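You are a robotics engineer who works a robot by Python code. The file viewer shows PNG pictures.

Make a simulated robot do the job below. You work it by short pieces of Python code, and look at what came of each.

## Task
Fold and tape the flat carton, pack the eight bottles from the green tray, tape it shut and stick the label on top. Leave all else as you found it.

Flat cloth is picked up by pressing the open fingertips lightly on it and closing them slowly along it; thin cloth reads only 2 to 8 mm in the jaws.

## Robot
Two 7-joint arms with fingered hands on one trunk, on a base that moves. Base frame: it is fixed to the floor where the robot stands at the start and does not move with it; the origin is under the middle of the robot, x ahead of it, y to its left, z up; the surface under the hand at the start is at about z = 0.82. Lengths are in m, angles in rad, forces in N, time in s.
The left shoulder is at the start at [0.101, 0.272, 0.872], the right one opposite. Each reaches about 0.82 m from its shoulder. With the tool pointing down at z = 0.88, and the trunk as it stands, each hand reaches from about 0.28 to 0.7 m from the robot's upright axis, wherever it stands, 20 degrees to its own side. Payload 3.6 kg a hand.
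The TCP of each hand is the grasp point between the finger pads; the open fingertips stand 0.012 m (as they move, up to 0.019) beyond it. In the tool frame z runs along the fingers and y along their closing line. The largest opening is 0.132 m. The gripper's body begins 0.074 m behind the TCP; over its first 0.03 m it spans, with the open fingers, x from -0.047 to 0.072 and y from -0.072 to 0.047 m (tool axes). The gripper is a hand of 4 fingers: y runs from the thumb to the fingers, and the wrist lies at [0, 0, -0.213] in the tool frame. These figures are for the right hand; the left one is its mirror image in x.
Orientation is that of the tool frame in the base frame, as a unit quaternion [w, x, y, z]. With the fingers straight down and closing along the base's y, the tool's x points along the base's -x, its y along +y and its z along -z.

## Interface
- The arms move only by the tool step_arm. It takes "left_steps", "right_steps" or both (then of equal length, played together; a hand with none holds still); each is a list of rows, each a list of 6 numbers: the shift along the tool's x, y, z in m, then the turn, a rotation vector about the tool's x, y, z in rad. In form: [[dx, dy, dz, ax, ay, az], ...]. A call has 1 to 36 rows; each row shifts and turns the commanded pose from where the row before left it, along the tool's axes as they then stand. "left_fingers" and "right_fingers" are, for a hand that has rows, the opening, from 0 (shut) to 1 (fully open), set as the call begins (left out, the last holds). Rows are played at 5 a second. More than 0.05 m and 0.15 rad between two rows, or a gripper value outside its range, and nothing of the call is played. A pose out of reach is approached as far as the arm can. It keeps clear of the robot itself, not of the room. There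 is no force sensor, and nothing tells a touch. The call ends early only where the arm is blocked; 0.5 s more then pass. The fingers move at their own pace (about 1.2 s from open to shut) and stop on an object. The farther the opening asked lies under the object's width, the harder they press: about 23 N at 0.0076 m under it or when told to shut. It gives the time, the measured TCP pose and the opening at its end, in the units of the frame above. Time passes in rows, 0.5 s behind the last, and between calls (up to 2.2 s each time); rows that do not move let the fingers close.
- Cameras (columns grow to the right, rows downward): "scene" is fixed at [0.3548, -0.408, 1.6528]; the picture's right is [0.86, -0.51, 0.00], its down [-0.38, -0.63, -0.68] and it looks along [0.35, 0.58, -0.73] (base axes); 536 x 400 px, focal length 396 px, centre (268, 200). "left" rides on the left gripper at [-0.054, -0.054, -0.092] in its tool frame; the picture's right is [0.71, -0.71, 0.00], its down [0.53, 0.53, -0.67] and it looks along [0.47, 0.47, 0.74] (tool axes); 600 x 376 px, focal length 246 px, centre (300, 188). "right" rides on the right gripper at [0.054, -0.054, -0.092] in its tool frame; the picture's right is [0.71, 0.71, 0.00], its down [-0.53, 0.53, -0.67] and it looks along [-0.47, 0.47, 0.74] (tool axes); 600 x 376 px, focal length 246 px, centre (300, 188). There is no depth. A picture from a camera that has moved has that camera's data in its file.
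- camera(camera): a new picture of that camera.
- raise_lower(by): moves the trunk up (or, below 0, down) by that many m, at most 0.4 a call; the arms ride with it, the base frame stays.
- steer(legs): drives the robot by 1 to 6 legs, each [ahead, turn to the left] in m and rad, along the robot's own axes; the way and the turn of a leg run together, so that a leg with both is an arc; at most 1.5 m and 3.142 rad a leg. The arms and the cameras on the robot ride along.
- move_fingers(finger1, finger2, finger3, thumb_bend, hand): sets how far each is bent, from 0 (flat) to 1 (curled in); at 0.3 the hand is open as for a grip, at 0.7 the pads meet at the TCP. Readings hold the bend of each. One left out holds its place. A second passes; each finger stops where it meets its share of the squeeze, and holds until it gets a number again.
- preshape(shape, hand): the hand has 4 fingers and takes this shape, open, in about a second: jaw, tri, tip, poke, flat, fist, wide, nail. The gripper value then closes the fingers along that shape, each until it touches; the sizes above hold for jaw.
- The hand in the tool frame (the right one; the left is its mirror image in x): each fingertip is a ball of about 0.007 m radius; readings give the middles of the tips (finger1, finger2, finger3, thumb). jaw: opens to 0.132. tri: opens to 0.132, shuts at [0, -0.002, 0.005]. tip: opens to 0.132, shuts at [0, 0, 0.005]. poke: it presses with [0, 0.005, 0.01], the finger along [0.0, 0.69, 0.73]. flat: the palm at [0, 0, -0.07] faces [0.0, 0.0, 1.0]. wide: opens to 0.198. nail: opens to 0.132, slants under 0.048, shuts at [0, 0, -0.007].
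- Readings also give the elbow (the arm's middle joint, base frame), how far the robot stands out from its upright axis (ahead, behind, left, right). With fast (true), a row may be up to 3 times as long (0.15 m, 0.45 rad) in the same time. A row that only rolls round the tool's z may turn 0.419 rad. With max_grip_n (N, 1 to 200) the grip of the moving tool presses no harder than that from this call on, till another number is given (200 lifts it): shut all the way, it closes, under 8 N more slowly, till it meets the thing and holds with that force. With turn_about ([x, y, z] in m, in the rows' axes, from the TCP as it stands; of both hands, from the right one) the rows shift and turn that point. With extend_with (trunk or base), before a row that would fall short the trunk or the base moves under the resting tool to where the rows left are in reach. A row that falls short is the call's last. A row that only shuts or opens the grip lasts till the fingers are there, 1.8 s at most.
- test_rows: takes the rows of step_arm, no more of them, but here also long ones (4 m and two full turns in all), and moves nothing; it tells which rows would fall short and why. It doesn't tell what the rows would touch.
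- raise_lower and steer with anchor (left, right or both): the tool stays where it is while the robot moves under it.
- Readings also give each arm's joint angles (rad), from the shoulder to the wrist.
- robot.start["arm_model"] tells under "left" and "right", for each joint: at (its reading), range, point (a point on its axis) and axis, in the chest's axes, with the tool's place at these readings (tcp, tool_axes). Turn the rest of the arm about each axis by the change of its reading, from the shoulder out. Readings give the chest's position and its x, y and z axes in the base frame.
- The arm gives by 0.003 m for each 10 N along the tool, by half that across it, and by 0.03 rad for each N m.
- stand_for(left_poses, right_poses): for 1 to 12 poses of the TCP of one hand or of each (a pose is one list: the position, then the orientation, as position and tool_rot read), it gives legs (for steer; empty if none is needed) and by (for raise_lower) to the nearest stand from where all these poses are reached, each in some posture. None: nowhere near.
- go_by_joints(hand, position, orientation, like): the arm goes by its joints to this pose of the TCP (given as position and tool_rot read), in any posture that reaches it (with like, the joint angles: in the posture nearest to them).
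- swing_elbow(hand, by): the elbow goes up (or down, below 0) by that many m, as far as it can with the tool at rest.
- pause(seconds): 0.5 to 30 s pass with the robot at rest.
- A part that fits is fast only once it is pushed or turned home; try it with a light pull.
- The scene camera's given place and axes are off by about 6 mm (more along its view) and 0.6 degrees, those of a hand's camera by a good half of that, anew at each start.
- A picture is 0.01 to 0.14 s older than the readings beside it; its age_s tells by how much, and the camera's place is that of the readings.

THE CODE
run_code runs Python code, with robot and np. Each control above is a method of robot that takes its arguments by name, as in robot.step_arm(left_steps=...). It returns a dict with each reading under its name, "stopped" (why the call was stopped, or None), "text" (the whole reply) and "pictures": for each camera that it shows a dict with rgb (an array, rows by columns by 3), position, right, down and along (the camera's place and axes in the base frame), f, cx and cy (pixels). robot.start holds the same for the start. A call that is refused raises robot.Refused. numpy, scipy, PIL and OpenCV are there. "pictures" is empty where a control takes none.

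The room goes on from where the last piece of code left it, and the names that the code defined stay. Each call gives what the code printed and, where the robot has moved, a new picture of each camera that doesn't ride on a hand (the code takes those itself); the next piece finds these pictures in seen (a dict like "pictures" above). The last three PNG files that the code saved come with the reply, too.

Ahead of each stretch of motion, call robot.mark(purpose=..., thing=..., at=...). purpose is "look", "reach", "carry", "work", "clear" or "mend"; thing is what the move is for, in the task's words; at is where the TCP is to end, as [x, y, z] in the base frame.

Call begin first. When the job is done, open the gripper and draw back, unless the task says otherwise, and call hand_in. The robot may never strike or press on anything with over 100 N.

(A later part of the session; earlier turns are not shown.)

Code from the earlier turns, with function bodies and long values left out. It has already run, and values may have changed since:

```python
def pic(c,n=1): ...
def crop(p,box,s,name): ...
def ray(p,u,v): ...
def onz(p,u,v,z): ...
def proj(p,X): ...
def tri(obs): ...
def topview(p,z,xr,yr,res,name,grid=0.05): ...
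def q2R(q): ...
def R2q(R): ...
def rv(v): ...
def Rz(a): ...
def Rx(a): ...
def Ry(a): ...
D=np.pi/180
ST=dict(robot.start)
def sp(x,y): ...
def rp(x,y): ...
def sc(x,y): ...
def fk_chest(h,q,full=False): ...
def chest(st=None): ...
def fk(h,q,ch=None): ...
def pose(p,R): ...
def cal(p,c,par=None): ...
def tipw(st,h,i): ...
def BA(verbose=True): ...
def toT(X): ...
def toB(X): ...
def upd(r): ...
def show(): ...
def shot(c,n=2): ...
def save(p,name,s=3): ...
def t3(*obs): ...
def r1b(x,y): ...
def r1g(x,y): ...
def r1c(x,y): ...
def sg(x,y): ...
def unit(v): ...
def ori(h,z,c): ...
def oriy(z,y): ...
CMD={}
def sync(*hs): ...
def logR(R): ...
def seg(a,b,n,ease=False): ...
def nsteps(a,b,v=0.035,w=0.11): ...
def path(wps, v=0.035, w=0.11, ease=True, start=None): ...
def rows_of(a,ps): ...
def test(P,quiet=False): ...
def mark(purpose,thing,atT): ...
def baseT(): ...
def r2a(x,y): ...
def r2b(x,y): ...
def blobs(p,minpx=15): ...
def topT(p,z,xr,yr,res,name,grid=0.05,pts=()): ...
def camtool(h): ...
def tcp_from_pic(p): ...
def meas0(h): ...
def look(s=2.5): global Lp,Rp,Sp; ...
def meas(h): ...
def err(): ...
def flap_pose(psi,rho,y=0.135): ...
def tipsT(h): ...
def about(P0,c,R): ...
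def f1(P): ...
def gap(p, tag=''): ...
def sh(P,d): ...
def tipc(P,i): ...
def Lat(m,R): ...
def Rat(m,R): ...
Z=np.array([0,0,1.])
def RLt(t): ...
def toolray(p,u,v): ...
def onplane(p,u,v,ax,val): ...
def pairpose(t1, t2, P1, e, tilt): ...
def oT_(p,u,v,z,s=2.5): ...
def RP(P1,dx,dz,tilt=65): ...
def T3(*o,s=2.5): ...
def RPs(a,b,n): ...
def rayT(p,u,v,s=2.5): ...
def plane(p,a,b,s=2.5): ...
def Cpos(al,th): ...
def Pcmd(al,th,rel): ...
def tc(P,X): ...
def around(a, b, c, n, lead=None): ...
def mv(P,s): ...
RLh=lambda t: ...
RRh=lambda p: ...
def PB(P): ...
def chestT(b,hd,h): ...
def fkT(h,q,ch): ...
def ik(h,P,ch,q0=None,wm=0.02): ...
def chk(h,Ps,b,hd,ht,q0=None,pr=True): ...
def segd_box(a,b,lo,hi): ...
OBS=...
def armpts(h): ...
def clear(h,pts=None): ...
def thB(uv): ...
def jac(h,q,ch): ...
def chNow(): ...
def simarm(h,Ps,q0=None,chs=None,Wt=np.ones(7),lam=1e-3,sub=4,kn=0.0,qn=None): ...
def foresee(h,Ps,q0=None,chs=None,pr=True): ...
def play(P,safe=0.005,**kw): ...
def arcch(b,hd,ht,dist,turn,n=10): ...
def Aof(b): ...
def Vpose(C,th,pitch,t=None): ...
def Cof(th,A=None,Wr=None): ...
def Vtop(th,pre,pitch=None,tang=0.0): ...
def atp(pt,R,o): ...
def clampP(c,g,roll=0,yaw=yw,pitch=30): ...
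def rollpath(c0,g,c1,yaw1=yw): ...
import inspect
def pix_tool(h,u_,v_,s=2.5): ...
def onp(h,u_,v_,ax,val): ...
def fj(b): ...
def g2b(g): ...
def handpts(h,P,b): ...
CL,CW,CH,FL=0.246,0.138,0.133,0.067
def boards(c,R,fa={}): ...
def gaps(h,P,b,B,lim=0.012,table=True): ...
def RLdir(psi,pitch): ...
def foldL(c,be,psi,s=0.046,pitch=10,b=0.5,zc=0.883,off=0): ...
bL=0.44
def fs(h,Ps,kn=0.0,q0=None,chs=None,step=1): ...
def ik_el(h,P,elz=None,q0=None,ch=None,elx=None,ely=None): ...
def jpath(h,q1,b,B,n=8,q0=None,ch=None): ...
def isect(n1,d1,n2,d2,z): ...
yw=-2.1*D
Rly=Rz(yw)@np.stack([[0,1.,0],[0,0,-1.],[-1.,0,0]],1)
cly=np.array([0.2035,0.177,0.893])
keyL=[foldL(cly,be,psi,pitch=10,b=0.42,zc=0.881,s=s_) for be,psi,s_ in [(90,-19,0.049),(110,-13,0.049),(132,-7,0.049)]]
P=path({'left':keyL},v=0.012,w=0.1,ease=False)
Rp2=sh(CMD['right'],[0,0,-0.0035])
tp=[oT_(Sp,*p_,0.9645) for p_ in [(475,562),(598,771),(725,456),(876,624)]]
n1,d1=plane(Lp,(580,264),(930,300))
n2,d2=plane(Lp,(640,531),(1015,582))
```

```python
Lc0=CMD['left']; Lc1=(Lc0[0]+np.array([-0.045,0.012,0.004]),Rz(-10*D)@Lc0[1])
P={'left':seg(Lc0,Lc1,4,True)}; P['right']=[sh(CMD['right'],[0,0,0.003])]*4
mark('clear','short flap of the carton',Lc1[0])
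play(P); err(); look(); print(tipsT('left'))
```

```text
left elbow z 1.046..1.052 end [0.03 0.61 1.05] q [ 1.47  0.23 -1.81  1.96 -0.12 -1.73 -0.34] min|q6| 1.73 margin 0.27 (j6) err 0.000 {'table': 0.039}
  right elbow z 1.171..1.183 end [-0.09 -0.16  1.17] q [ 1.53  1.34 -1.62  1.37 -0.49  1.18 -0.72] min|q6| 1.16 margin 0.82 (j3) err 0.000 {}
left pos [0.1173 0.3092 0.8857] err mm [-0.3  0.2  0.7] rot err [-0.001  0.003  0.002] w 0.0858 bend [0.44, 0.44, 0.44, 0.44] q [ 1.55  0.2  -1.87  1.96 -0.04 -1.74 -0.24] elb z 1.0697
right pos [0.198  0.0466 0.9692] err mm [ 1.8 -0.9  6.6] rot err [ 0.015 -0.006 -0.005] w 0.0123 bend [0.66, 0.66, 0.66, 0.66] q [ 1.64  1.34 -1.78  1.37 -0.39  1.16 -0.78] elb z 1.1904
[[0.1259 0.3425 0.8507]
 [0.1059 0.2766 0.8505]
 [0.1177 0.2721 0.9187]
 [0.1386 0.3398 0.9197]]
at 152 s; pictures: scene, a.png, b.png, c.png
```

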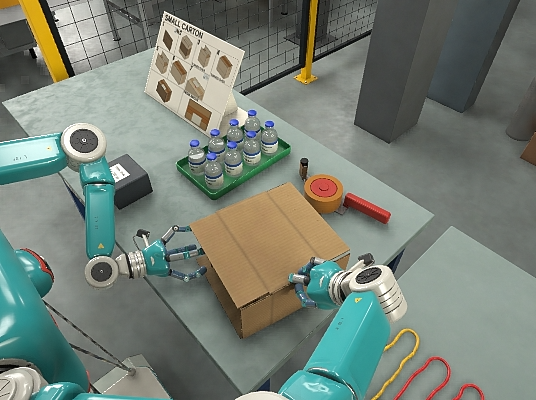

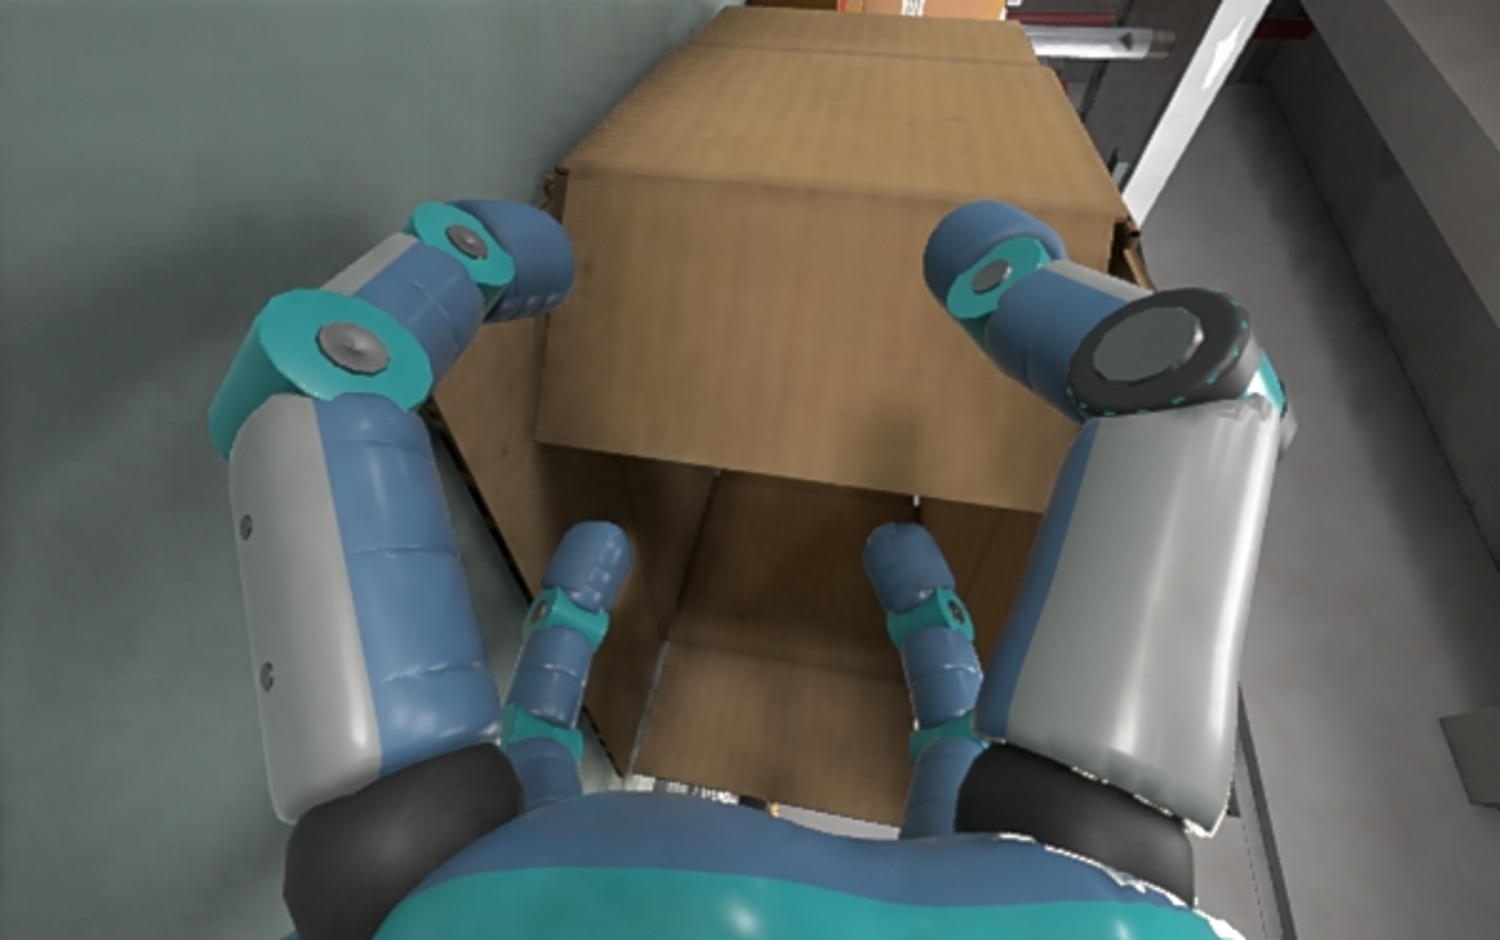

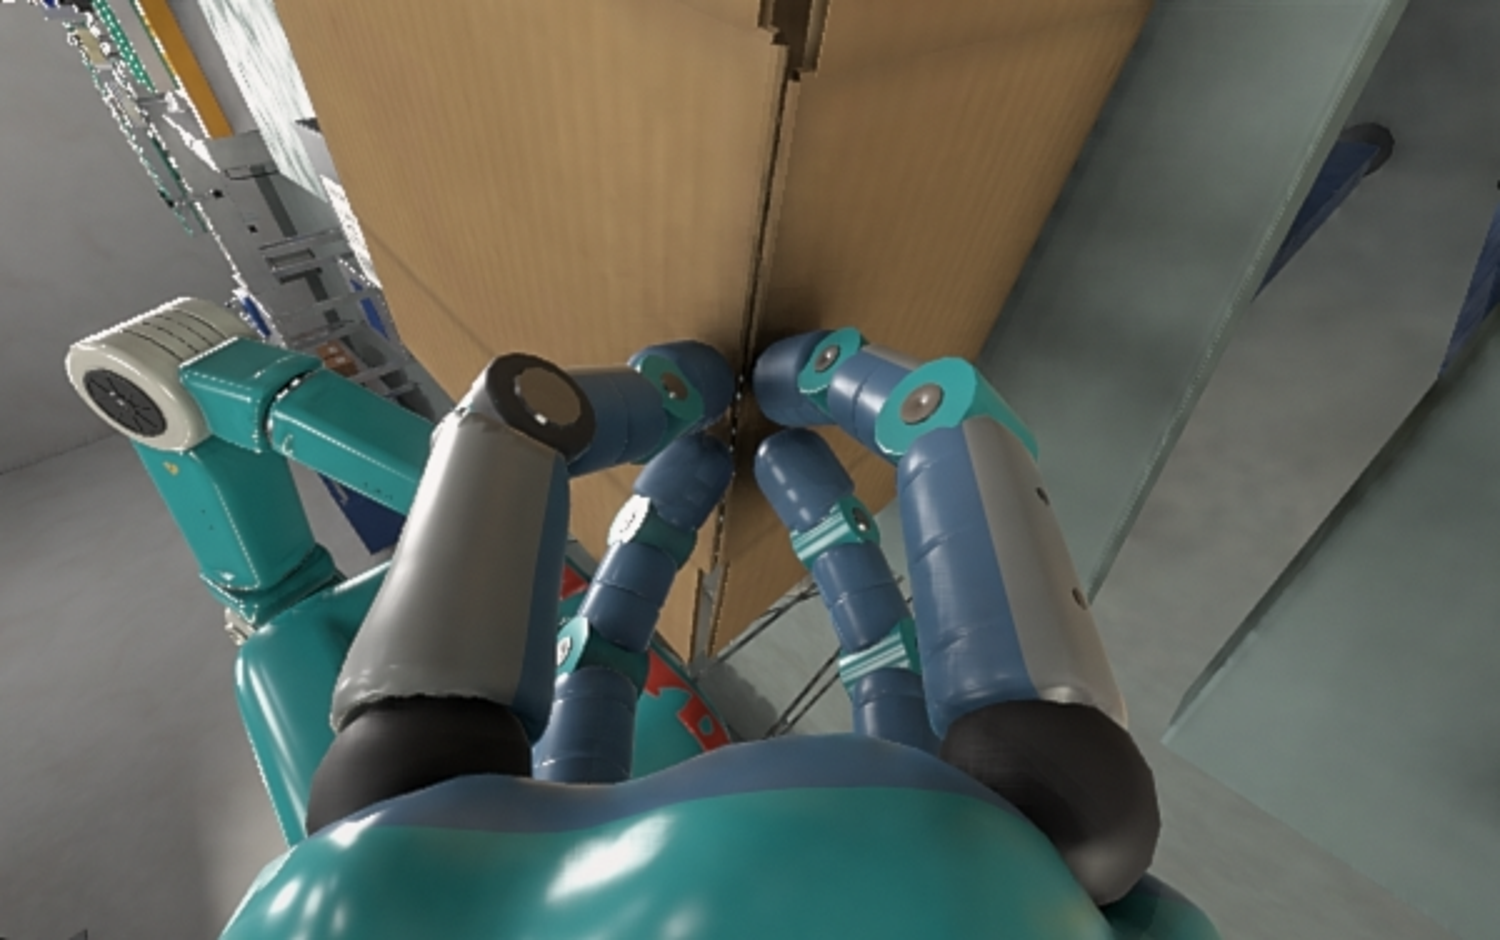

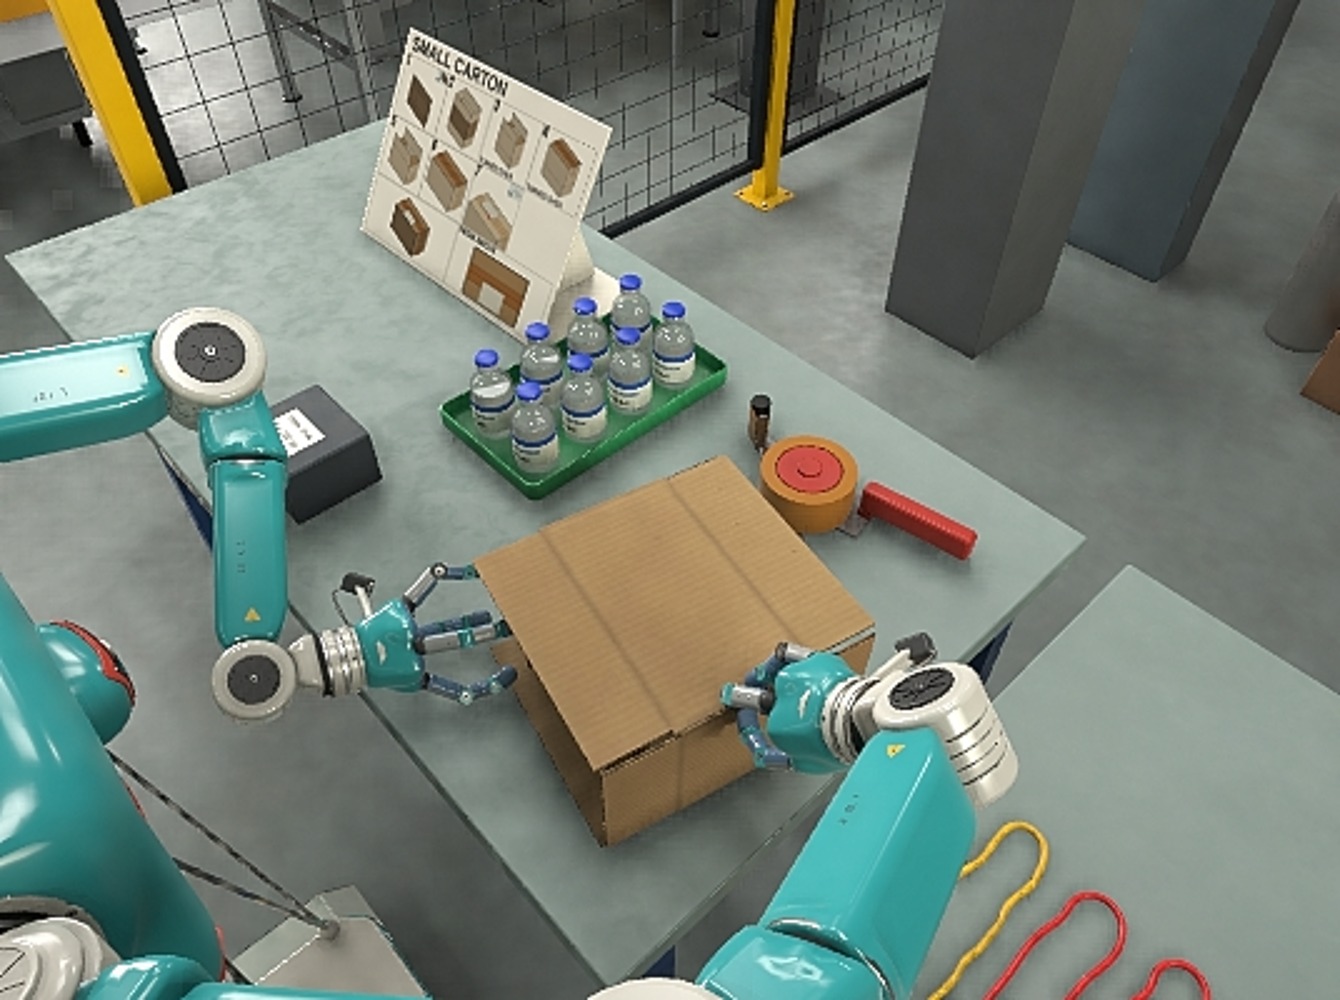

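```python
h_=oT_(Lp,568,170,0.8275); t_=oT_(Lp,535,440,0.8275); print(h_,t_,np.linalg.norm(h_-t_))
uu=Rz(-12*D)@np.array([0,1.,0]); zc_=Rz(-12*D)@np.array([-1.,0,0]); d_=t_-h_; print('beta',np.degrees(np.arctan2(-d_@uu,d_@zc_)))
n2,d2=plane(Lp,(540,441),(1040,513)); n1,d1=plane(Lp,(570,170),(1110,217))
for z in (0.83,0.89,0.95):
    Hh=isect(n1,d1,uu,uu@np.array([0.186,0.3163,0]),z)
    for be in range(20,90,5):
        tp_=Hh+0.067*(zc_*np.cos(be*D)-uu*np.sin(be*D))
        if abs(n2@tp_-d2)<0.0025: print(z,np.round(Hh,4),be,round(n2@tp_-d2,4))
crop(Sp,(140,10,260,140),9,'a.png'); crop(Lp,(180,40,500,240),4,'b.png')
```

```text
[0.1865 0.3195 0.8275] [0.1288 0.2853 0.8275] 0.06707632294701642
beta 42.65421690490045
0.89 [0.1898 0.3155 0.89  ] 40 -0.0024
0.89 [0.1898 0.3155 0.89  ] 45 -0.0024
0.95 [0.1861 0.3163 0.95  ] 35 -0.0015
0.95 [0.1861 0.3163 0.95  ] 40 -0.001
0.95 [0.1861 0.3163 0.95  ] 45 -0.001
0.95 [0.1861 0.3163 0.95  ] 50 -0.0015
0.95 [0.1861 0.3163 0.95  ] 55 -0.0025
at 152 s; pictures: a.png, b.png
```

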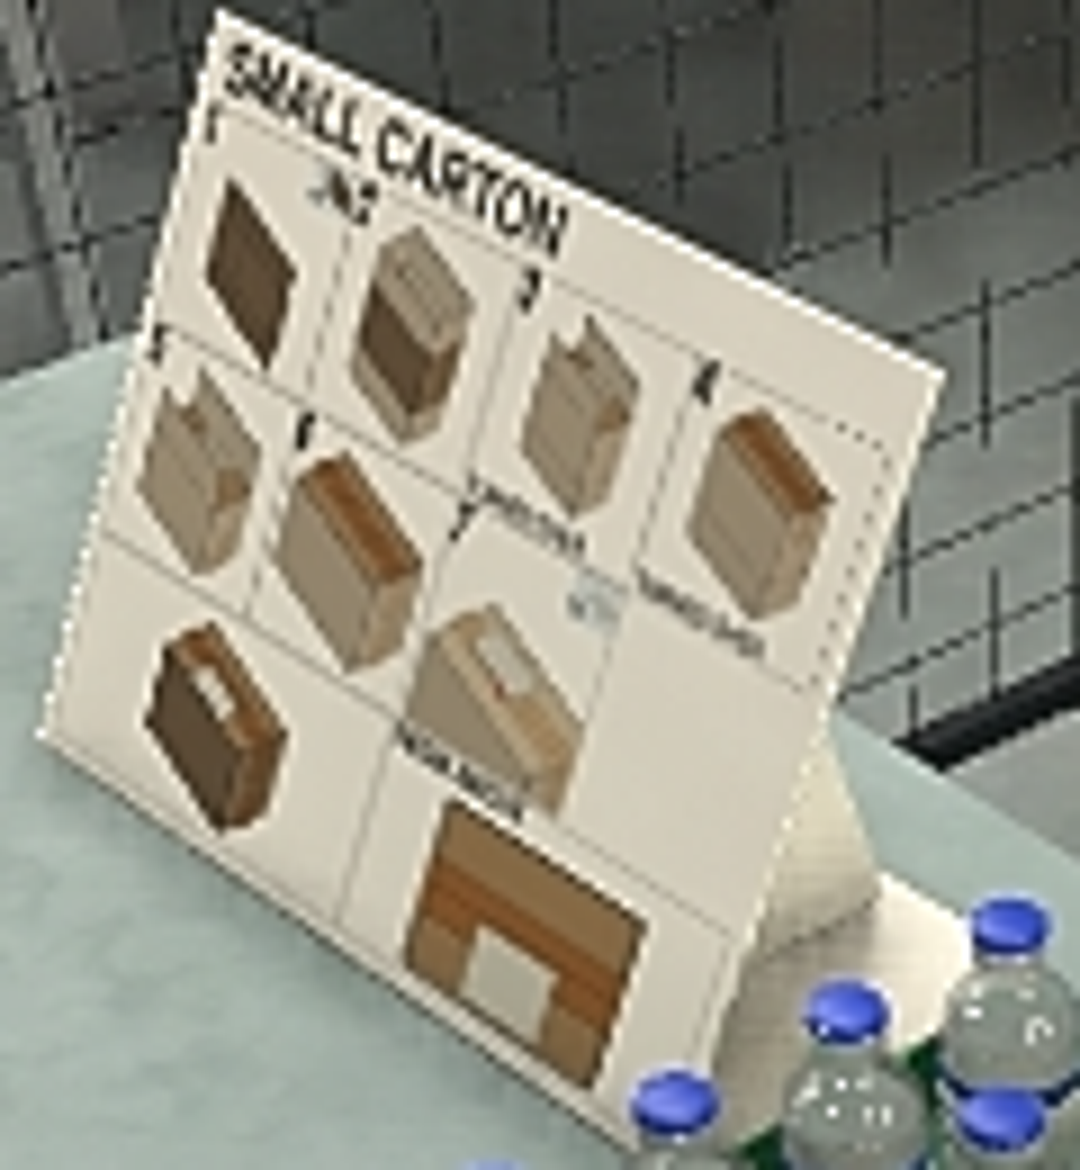

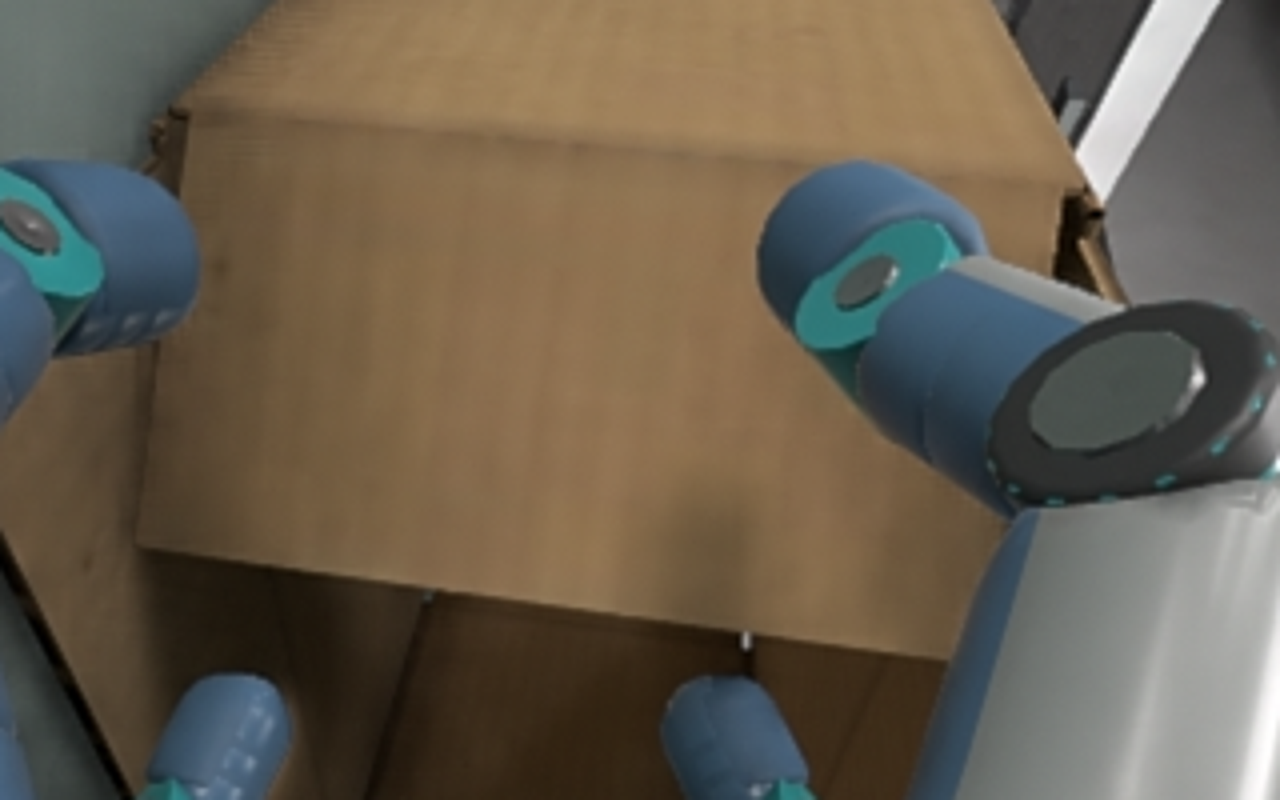

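```python
CL,CW=0.2485,0.141
yw=-12*D; Rly=Rz(yw)@np.stack([[0,1.,0],[0,0,-1.],[-1.,0,0]],1); cly=np.array([0.223,0.180,0.892]); u=Rly[:,0]
def mul(A,B): return (A[0]+A[1]@B[0],A[1]@B[1])
def inv(A): return (-A[1].T@A[0],A[1].T)
CP=(cly,Rly)
# left corner grip in the carton's frame
def cornerL(be,ang,s=0.04,pre=0.0,zoff=0.0):
    d=np.array([-np.sin(be*D),0,np.cos(be*D)]); n=np.array([np.cos(be*D),0,np.sin(be*D)])
    tip=np.array([CL/2,0,CH/2-0.0035])+d*s+n*0.0095
    z=np.array([-np.cos(ang*D),0,-np.sin(ang*D)]); cam=np.array([np.sin(ang*D),0,-np.cos(ang*D)])
    R=ori('left',z,cam); return (tip+cam*0.0354-z*0.005+np.array([-pre,zoff,0]),R)
GL=cornerL(89,45,0.0405)
print('grip',mul(CP,GL)[0],gaps('left',mul(CP,GL),0.44,boards(cly,Rly,{'bX+':89})))
keyL=[mul(CP,cornerL(*a)) for a in [(38,58,0.05),(55,50,0.044),(72,46,0.040),(84,45,0.039)]]+[mul(CP,cornerL(89,45,0.0405,0.005))]
for p_,be in zip(keyL,(43,55,72,84,89)): print(np.round(p_[0],3),gaps('left',p_,0.44,boards(cly,Rly,{'bX+':be})))
PA=path({'left':keyL},v=0.02,w=0.11,ease=False)
for p_ in PA['left'][:6]: print(np.round(p_[0],3),gaps('left',p_,0.44,boards(cly,Rly,{'bX+':43})))
oA=fs('left',PA['left'],0.0,step=2)
def pivR(p,drop,pre,xo):
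    # lower tips' middle on wall DC, drop below the top face
    R=np.linalg.inv(Rly)@Rz(yw)@RRh(p); lo=np.array([0.0066,0.0066,0.005])
    return (np.array([-CL/2-0.0015-0.008+pre,-CW/2-0.0015+drop,xo])-R@lo,R)
print(inv(CP)[0]+Rly.T@tipsT('right').T[:,0], [np.round(Rly.T@(t-cly),4) for t in tipsT('right')], ST['right_fingertips'])
def rollC(c1,yaw1,ros=(0,0,4,10,18,26,34,42,50,58,66,74,81,86,89,90,90),hover=0.008):
    o=[]
    for i,ro in enumerate(ros):
        s=ro/90; need=0.82+(CH/2+FL)*np.sin(ro*D)+(CW/2+0.0015)*np.cos(ro*D)+hover+0.006*np.sin(2*ro*D)
        c=cly+(c1-cly)*s; c[2]=need if i else cly[2]+0.003
        o.append((c,Rz(yw+(yaw1-yw)*s)@Ry(ro*D)@Rz(-yw)@Rly))
    return o
CR=rollC(np.array([0.19,0.23,0]),0)
GLp=cornerL(89,45,0.0405,0.005); GRp=pivR(0,0.043,0.008,0.0)
print('roll L'); oL_=fs('left',[mul(c_,GLp) for c_ in CR],0.0,oA[-1][0],step=3)
print('roll R'); oR_=fs('right',[mul(CP,GRp)]+[mul(c_,GRp) for c_ in CR],0.0,step=3)
```

```text
grip [0.1958 0.3008 0.892 ] {'wX+': (0, 'f1.tip'), 'bX+': (0, 'f2.tip')}
[0.159 0.33  0.892] {'bX+': (5, 'f2.tip')}
[0.173 0.317 0.892] {'bX+': (0, 'f2.tip')}
[0.186 0.309 0.892] {'wX+': (6, 'f1.tip'), 'bX+': (0, 'f2.tip')}
[0.193 0.304 0.892] {'wX+': (3, 'f1.tip'), 'bX+': (0, 'f2.tip')}
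[0.195 0.296 0.892] {'wX+': (-5, 'f1.tip'), 'bX+': (0, 'f2.tip')}
[0.126 0.313 0.886] {'bX+': (-1, 'f3.tip')}
[0.134 0.318 0.888] {'bX+': (-4, 'f3.tip')}
[0.142 0.322 0.889] {'bX+': (-2, 'f3.tip')}
[0.151 0.326 0.891] {'bX+': (1, 'f3.tip')}
[0.159 0.33  0.892] {'bX+': (5, 'f2.tip')}
[0.166 0.324 0.892] {'bX+': (-2, 'f2.tip')}
0 [0.126 0.313 0.886] q [ 1.57  0.26 -1.93  1.97 -0.15 -1.64 -0.19] elb [0.03 0.61 1.08] wr [-0.02  0.37  0.91] {'table': 0.04} 
2 [0.142 0.322 0.889] q [ 1.6   0.37 -2.04  1.97 -0.38 -1.44 -0.09] elb [0.04 0.64 1.1 ] wr [0.01 0.41 0.9 ] {'table': 0.03} 
4 [0.159 0.33  0.892] q [ 1.61  0.46 -2.13  1.91 -0.66 -1.26  0.08] elb [0.04 0.67 1.11] wr [0.05 0.44 0.89] {'stand': 0.063, 'table': 0.022} 
6 [0.173 0.317 0.892] q [ 1.63  0.47 -2.15  1.8  -0.82 -1.1   0.24] elb [0.04 0.67 1.11] wr [0.08 0.44 0.89] {'stand': 0.063, 'table': 0.022} 
8 [0.193 0.304 0.892] q [ 1.64  0.45 -2.15  1.66 -0.95 -0.98  0.39] elb [0.04 0.66 1.11] wr [0.11 0.44 0.89] {'stand': 0.067, 'table': 0.022} 
9 [0.195 0.296 0.892] q [ 1.64  0.43 -2.14  1.64 -0.94 -0.97  0.39] elb [0.04 0.66 1.11] wr [0.11 0.43 0.89] {'table': 0.022} 
[-0.1369 -0.0678 -0.0126] [array([-0.1369, -0.0678, -0.0126]), array([-0.1403, -0.0672,  0.0047]), array([-0.1273, -0.0802,  0.0078]), array([-0.1244, -0.0805, -0.0109])] [[0.0125, -0.0001, 0.0046], [0.0005, 0.0128, 0.0046], [-0.0133, 0.0002, 0.0051], [0.0002, -0.0131, 0.0048]]
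roll L
0 [0.195 0.296 0.895] q [ 1.64  0.44 -2.14  1.65 -0.93 -0.97  0.39] elb [0.04 0.66 1.11] wr [0.11 0.43 0.9 ] {'table': 0.025} 
3 [0.189 0.301 0.933] q [ 1.79  0.53 -2.11  1.81 -0.74 -0.84  0.42] elb [0.03 0.67 1.17] wr [0.1  0.43 0.95] {} 
6 [0.182 0.311 0.997] q [ 2.07  0.67 -2.08  1.92 -0.37 -0.42  0.6 ] elb [0.   0.69 1.26] wr [0.1  0.43 1.06] {} 
9 [0.182 0.321 1.029] q [ 2.2   0.71 -2.08  1.77 -0.14  0.08  0.8 ] elb [-0.02  0.69  1.3 ] wr [0.13 0.44 1.12] {} 
12 [0.187 0.333 1.024] q [ 2.17  0.66 -2.1   1.53  0.01  0.51  0.97] elb [-0.01  0.68  1.29] wr [0.17 0.44 1.13] {} 
15 [0.19  0.337 1.013] q [ 2.12  0.63 -2.1   1.42  0.05  0.66  1.03] elb [-0.    0.67  1.28] wr [0.19 0.45 1.12] {} 
16 [0.19  0.337 1.013] q [ 2.12  0.63 -2.1   1.42  0.05  0.66  1.03] elb [-0.    0.67  1.28] wr [0.19 0.45 1.12] {} 
roll R
0 [0.196 0.052 0.93 ] q [ 1.05  1.25 -1.48  1.23  0.34  1.25 -1.35] elb [-0.1  -0.17  1.07] wr [ 0.16 -0.1   0.93] {'table': 0.06} 
3 [0.198 0.054 0.948] q [ 1.09  1.27 -1.5   1.25  0.34  1.25 -1.25] elb [-0.1  -0.17  1.08] wr [ 0.17 -0.1   0.95] {} 
6 [0.211 0.063 0.99 ] q [ 1.23  1.27 -1.58  1.22  0.36  1.29 -0.79] elb [-0.09 -0.16  1.11] wr [ 0.19 -0.09  0.99] {} 
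9 [0.222 0.075 1.007] q [ 1.33  1.21 -1.66  1.13  0.38  1.36 -0.34] elb [-0.07 -0.15  1.12] wr [ 0.21 -0.08  1.01] {} 
12 [0.228 0.089 0.99 ] q [ 1.35  1.11 -1.75  1.02  0.42  1.44  0.04] elb [-0.04 -0.12  1.11] wr [ 0.22 -0.07  0.99] {} 
15 [0.228 0.099 0.964] q [ 1.34  1.02 -1.8   0.94  0.45  1.5   0.26] elb [-0.03 -0.11  1.09] wr [ 0.23 -0.06  0.96] {} 
17 [0.228 0.099 0.962] q [ 1.33  1.02 -1.8   0.93  0.45  1.5   0.28] elb [-0.03 -0.11  1.09] wr [ 0.23 -0.06  0.96] {}
at 152 s; pictures: none, as the robot has not moved
```

```python
def clear(h,pts=None):
    pts=armpts(h) if pts is None else pts
    return {k:round(min(segd_box(pts[3],pts[5],*v)-0.052,segd_box(pts[5],pts[6],*v)-0.052),3) for k,v in OBS.items()}
_fs=inspect.getsource(foresee).replace('kn=0.01','kn=0.002'); exec(_fs)
zo=-0.007
k0=(CMD['left'][0]+np.array([0.008,0.022,0.006]),Rz(-12*D)@Ry(-4*D)@CMD['left'][1])
GLp=cornerL(89,45,0.0405,0.005,zo)
keyL=[k0]+[mul(CP,cornerL(*a,0,zo)) for a in [(42,58,0.05),(57,50,0.044),(72,46,0.040),(84,45,0.039)]]+[mul(CP,GLp)]
PA=path({'left':keyL},v=0.02,w=0.11,ease=False)
for p_ in PA['left'][:7]: print(np.round(p_[0],3),gaps('left',p_,0.44,boards(cly,Rly,{'bX+':43})), np.round([((p_[0]+p_[1]@np.array(t))[:2]-[0.129,0.284])@np.array([-0.51,0.86]) for t in ST['left_fingertips'][1:3]],3))
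mark('work','short flap of the carton',keyL[-1][0])
play(PA); err(); look(); print([np.round(Rly.T@(t-cly),4) for t in tipsT('left')])
```

```text
[0.12  0.316 0.887] {'bX+': (3, 'f3.tip')} [0.012 0.002]
[0.123 0.324 0.889] {'bX+': (6, 'f3.tip')} [0.018 0.009]
[0.126 0.331 0.891] {'bX+': (12, 'f3.tip')} [0.024 0.016]
[0.137 0.33  0.894] {'bX+': (8, 'f3.tip')} [0.019 0.013]
[0.149 0.328 0.896] {'bX+': (4, 'f3.tip')} [0.013 0.01 ]
[0.16  0.327 0.899] {'bX+': (1, 'f2.tip')} [0.007 0.007]
[0.167 0.321 0.899] {'bX+': (-5, 'f2.tip'), 'bY-': (12, 'f3.p')} [0.001 0.001]
  left elbow z 1.077..1.108 end [0.04 0.68 1.1 ] q [ 1.58  0.49 -2.04  1.66 -0.96 -0.9   0.32] min|q6| 0.90 margin 0.33 (j6) err 0.000 {'stand': 0.039, 'table': 0.027}
left pos [0.1963 0.298  0.8997] err mm [1.5 2.1 0.7] rot err [ 0.004 -0.002  0.006] w 0.0875 bend [0.43, 0.44, 0.44, 0.44] q [ 1.66  0.45 -2.14  1.68 -0.92 -0.98  0.38] elb z 1.1209
right pos [0.1985 0.046  0.9683] err mm [ 2.3 -1.5  5.7] rot err [ 0.012 -0.014 -0.003] w 0.0122 bend [0.66, 0.66, 0.66, 0.66] q [ 1.64  1.35 -1.78  1.37 -0.39  1.15 -0.79] elb z 1.1867
[array([0.1328, 0.0294, 0.0213]), array([0.0814, 0.0274, 0.0719]), array([ 0.0816, -0.043 ,  0.0717]), array([ 0.1311, -0.0433,  0.0221])]
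at 155 s; pictures: scene, a.png, b.png, c.png
```

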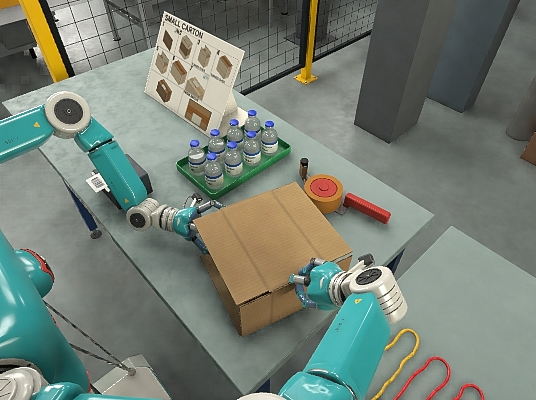

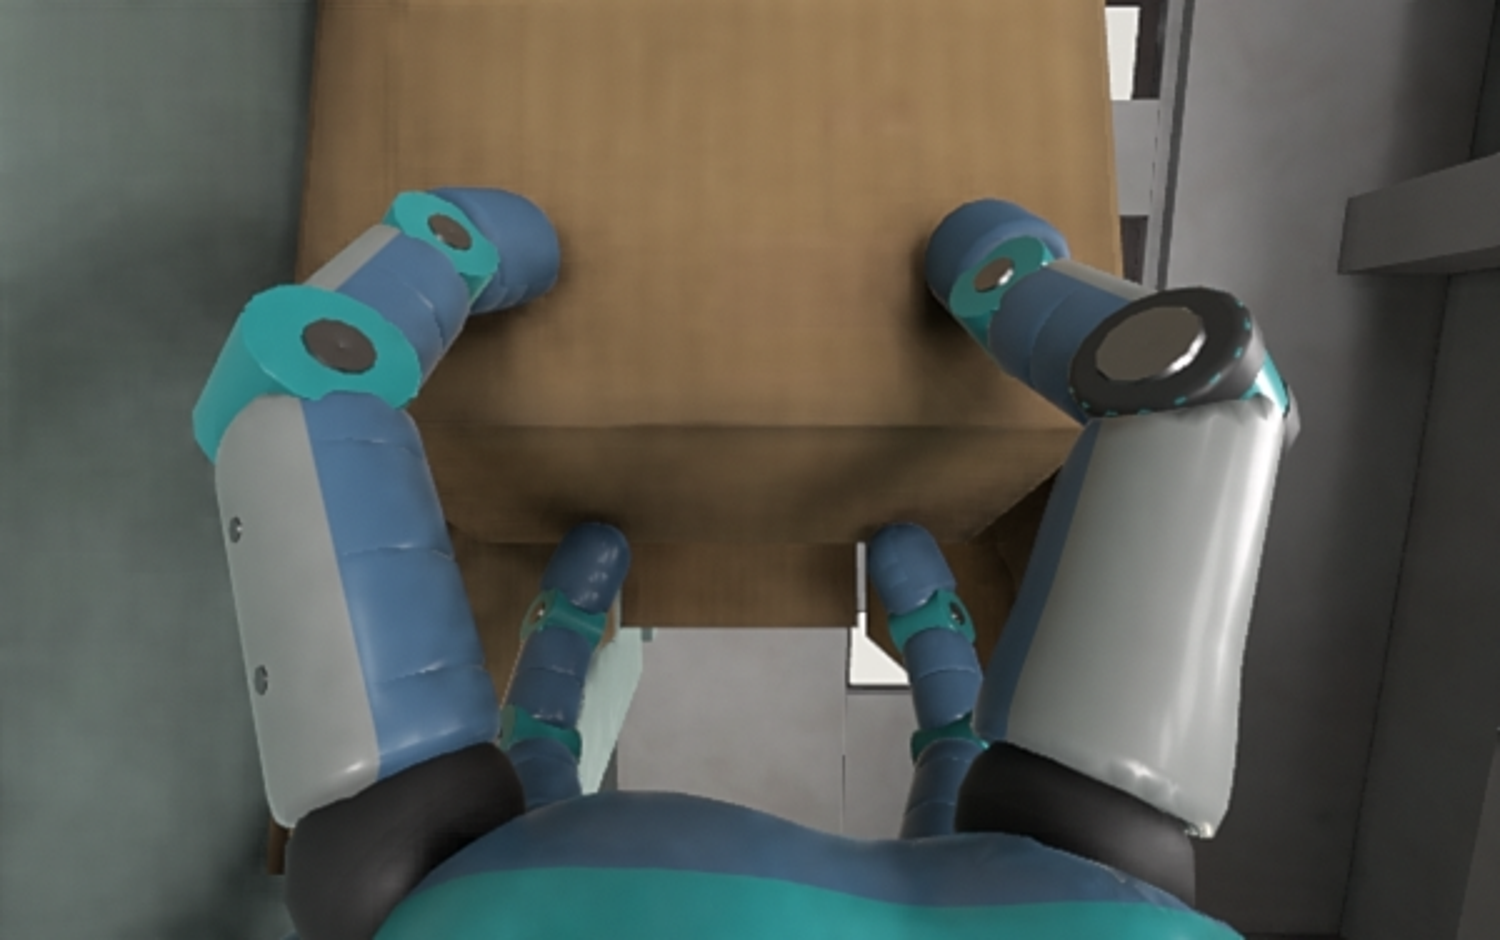

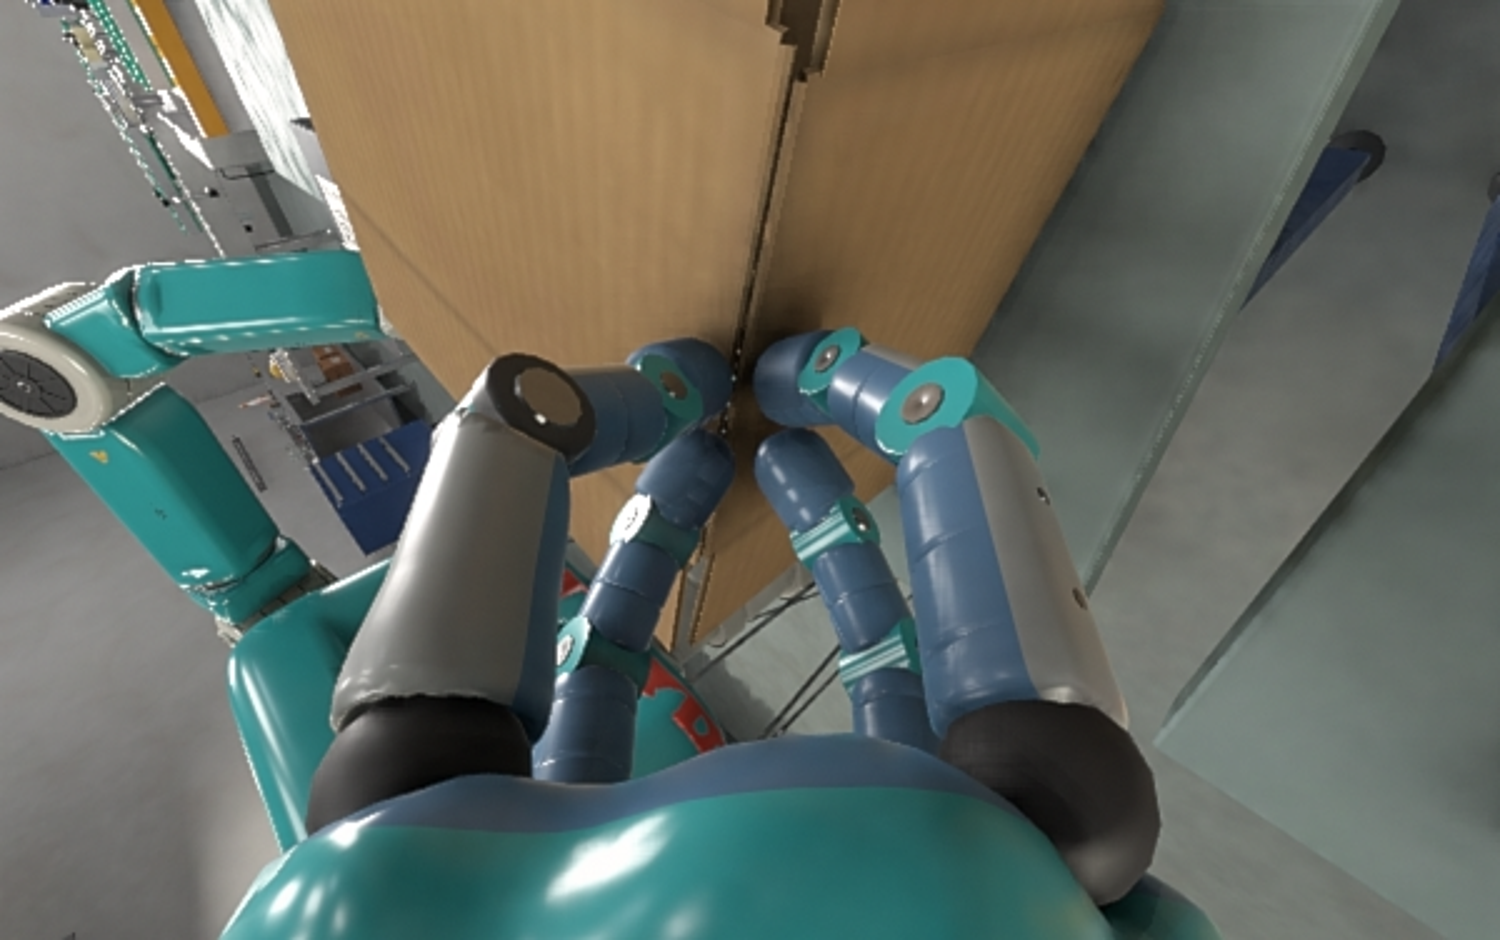

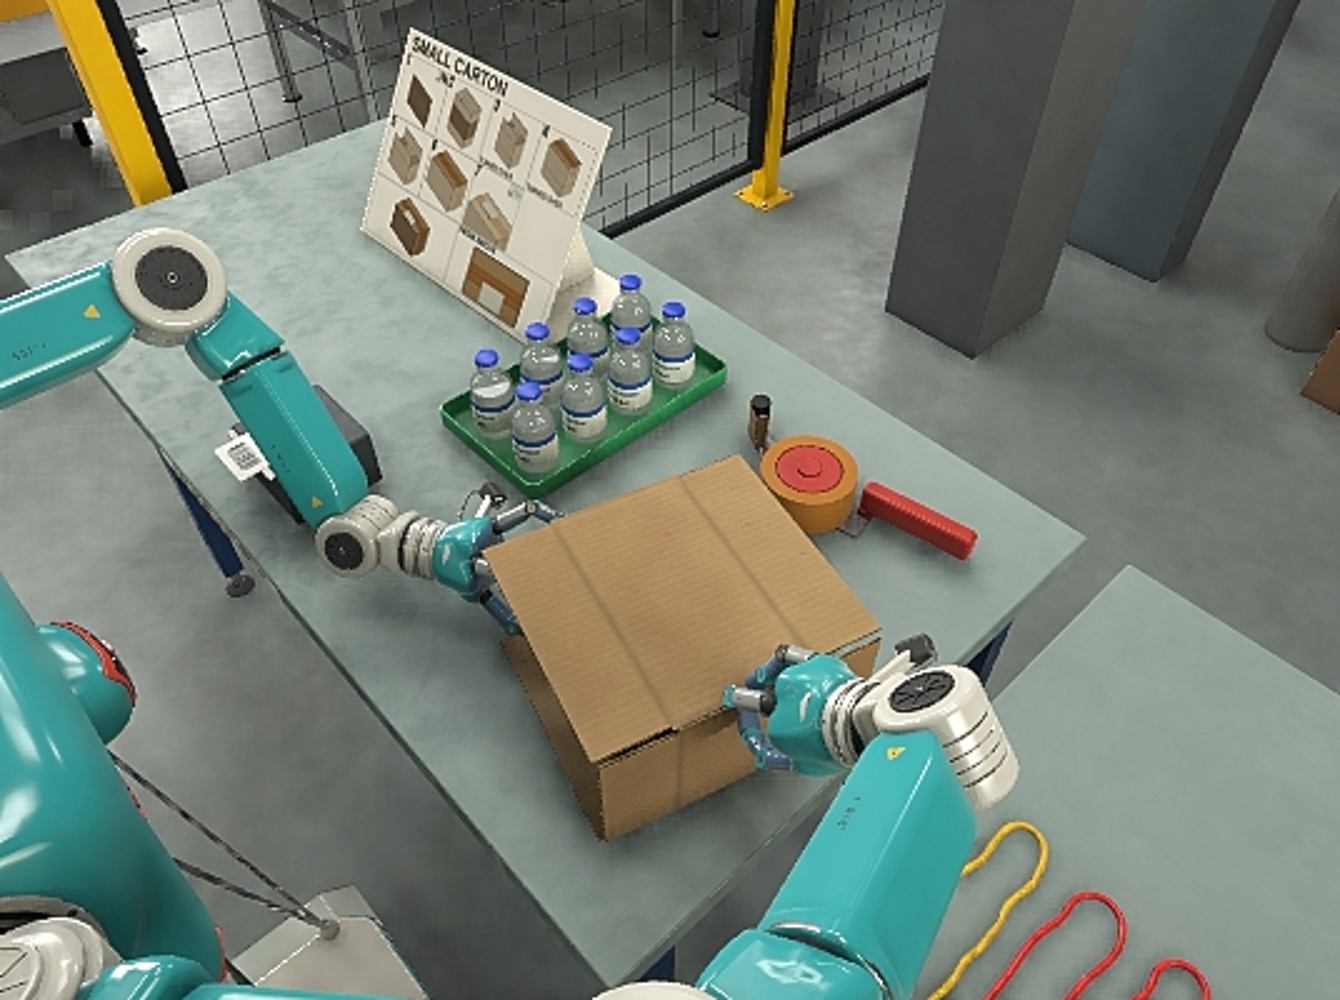

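```python
tp=[oT_(Sp,*p_,0.9645) for p_ in [(484,551),(592,762),(740,455),(881,629)]]; print(np.round(tp,4))
print('yaw',np.degrees(np.arctan2(-(tp[0]-tp[1])[0],(tp[0]-tp[1])[1])),np.degrees(np.arctan2((tp[2]-tp[0])[1],(tp[2]-tp[0])[0])),np.mean(tp,0))
print('bot',oT_(Sp,602,840,0.8215),oT_(Sp,502,642,0.8235))
print('A edge',oT_(Lp,318,0,0.8215),oT_(Lp,296,280,0.8215),'D',oT_(Rp,1165,0,0.8215),oT_(Rp,975,355,0.8215))
n1,d1=plane(Lp,(450,426),(1080,428)); n2,d2=plane(Lp,(480,543),(965,541))
print(n1,d1,n2,d2, oT_(Lp,478,543,0.827),oT_(Lp,965,541,0.9585))
print(tipsT('left'),tipsT('right'))
crop(Rp,(220,0,380,290),4,'a.png')
```

```text
[[0.1327 0.325  0.9645]
 [0.0708 0.0975 0.9645]
 [0.3923 0.2559 0.9645]
 [0.3299 0.0273 0.9645]]
yaw -15.217512837523195 -14.903511507434967 [0.2314 0.1764 0.9645]
bot [0.0733 0.0988 0.8215] [0.1318 0.3247 0.8235]
A edge [0.2759 0.294  0.8215] [0.226  0.3069 0.8215] D [0.2598 0.0433 0.8215] [0.1484 0.0703 0.8215]
[-0.9969  0.0783 -0.005 ] -0.18084084984991725 [-0.9652  0.2615  0.0029] -0.09126055977911786 [0.1672 0.2587 0.827 ] [0.1638 0.2448 0.9585]
[[0.2298 0.3144 0.8626]
 [0.1696 0.2745 0.8646]
 [0.1699 0.2747 0.935 ]
 [0.2287 0.3129 0.9353]] [[0.2074 0.0428 0.959 ]
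 [0.1898 0.043  0.9583]
 [0.1893 0.0565 0.9713]
 [0.2082 0.0554 0.9716]]
at 155 s; pictures: a.png
```

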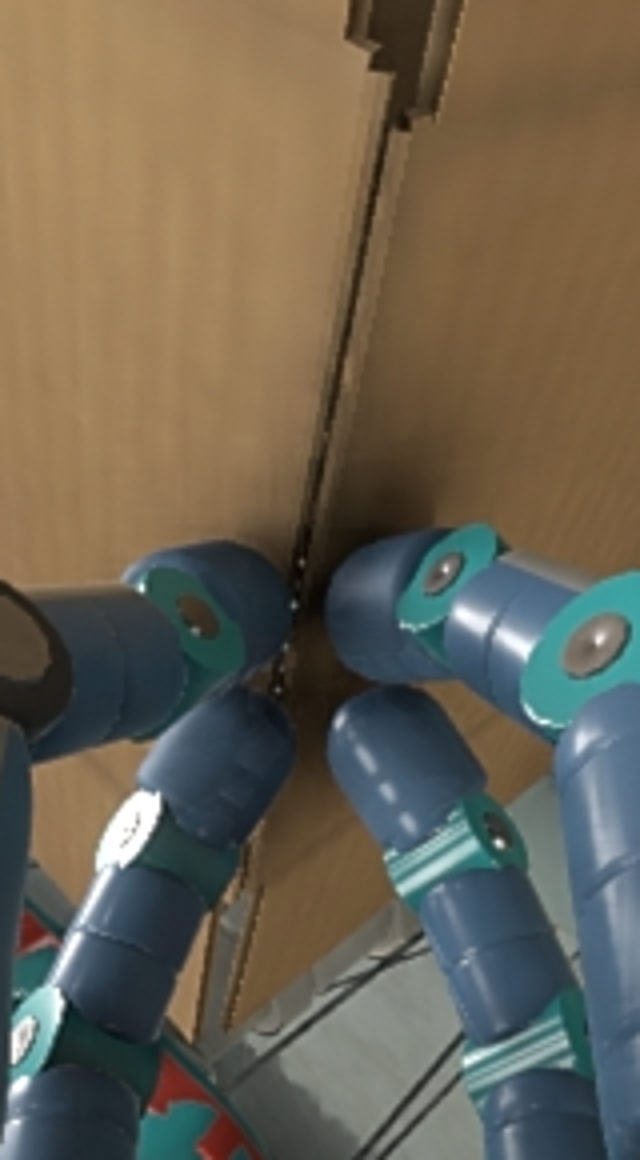

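```python
yw=-15*D; Rly=Rz(yw)@np.stack([[0,1.,0],[0,0,-1.],[-1.,0,0]],1); cly=np.array([0.2314,0.1756,0.892]); u=Rly[:,0]; CP=(cly,Rly)
print([np.round(Rly.T@(t-cly),4) for t in tipsT('right')], RRh(0)@np.array([0.0066,0.0066,0.005]))
keys=[(41,0.010,0.003,-8),(32,0.011,0.007,-3),(20,0.012,0.009,0),(8,0.014,0.010,0),(0,0.019,0.011,0),(0,0.031,0.011,0),(0,0.044,0.011,0)]
KR=[]
for p_,dr,pre,dy in keys:
    Pq=mul(CP,pivR(p_,dr,pre,-0.003)); lo=Pq[0]+Pq[1]@np.array([0.0128,0,0.005])
    KR.append(about(Pq,lo,Rz(-dy*D)))
P=path({'right':KR},v=0.01,w=0.09,ease=False)
print(CMD['right'][0],[np.round(k_[0],4) for k_ in KR],len(P['right']))
mark('reach','carton',KR[-1][0])
play(P); err(); look(); print([np.round(Rly.T@(t-cly),4) for t in tipsT('left')]); print([np.round(Rly.T@(t-cly),4) for t in tipsT('right')])
```

```text
[array([-0.1345, -0.067 , -0.0112]), array([-0.1388, -0.0663,  0.0059]), array([-0.126 , -0.0793,  0.0098]), array([-0.1221, -0.0796, -0.0087])] [ 0.      0.005  -0.0093]
[0.1962 0.0475 0.9626] [array([0.2005, 0.0496, 0.9643]), array([0.2015, 0.0526, 0.9636]), array([0.2016, 0.0529, 0.9625]), array([0.2013, 0.0518, 0.9599]), array([0.2012, 0.0514, 0.9543]), array([0.2012, 0.0514, 0.9423]), array([0.2012, 0.0514, 0.9293])] 16
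  right elbow z 1.061..1.184 end [-0.11 -0.18  1.06] q [ 0.95  1.26 -1.32  1.27  0.27  1.17 -1.31] min|q6| 0.97 margin 0.79 (j3) err 0.000 {'table': 0.057}
left pos [0.1977 0.2998 0.8978] err mm [ 2.9  3.9 -1.2] rot err [-0.01   0.001  0.011] w 0.0828 bend [0.45, 0.46, 0.46, 0.45] q [ 1.66  0.45 -2.14  1.67 -0.92 -0.98  0.39] elb z 1.1173
right pos [0.2057 0.0443 0.945 ] err mm [ 4.5 -7.1 15.7] rot err [ 0.029 -0.003 -0.01 ] w 0.0132 bend [0.67, 0.67, 0.57, 0.66] q [ 1.04  1.29 -1.45  1.28  0.38  1.2  -1.35] elb z 1.0793
[array([0.1333, 0.0274, 0.0387]), array([0.0831, 0.0272, 0.0826]), array([ 0.084 , -0.0386,  0.0822]), array([ 0.1356, -0.0417,  0.037 ])]
[array([-0.1277, -0.0448, -0.017 ]), array([-0.1285, -0.0438, -0.0005]), array([-0.1251, -0.071 ,  0.0086]), array([-0.129 , -0.0622, -0.0187])]
at 158 s; pictures: scene, a.png, b.png, c.png
```

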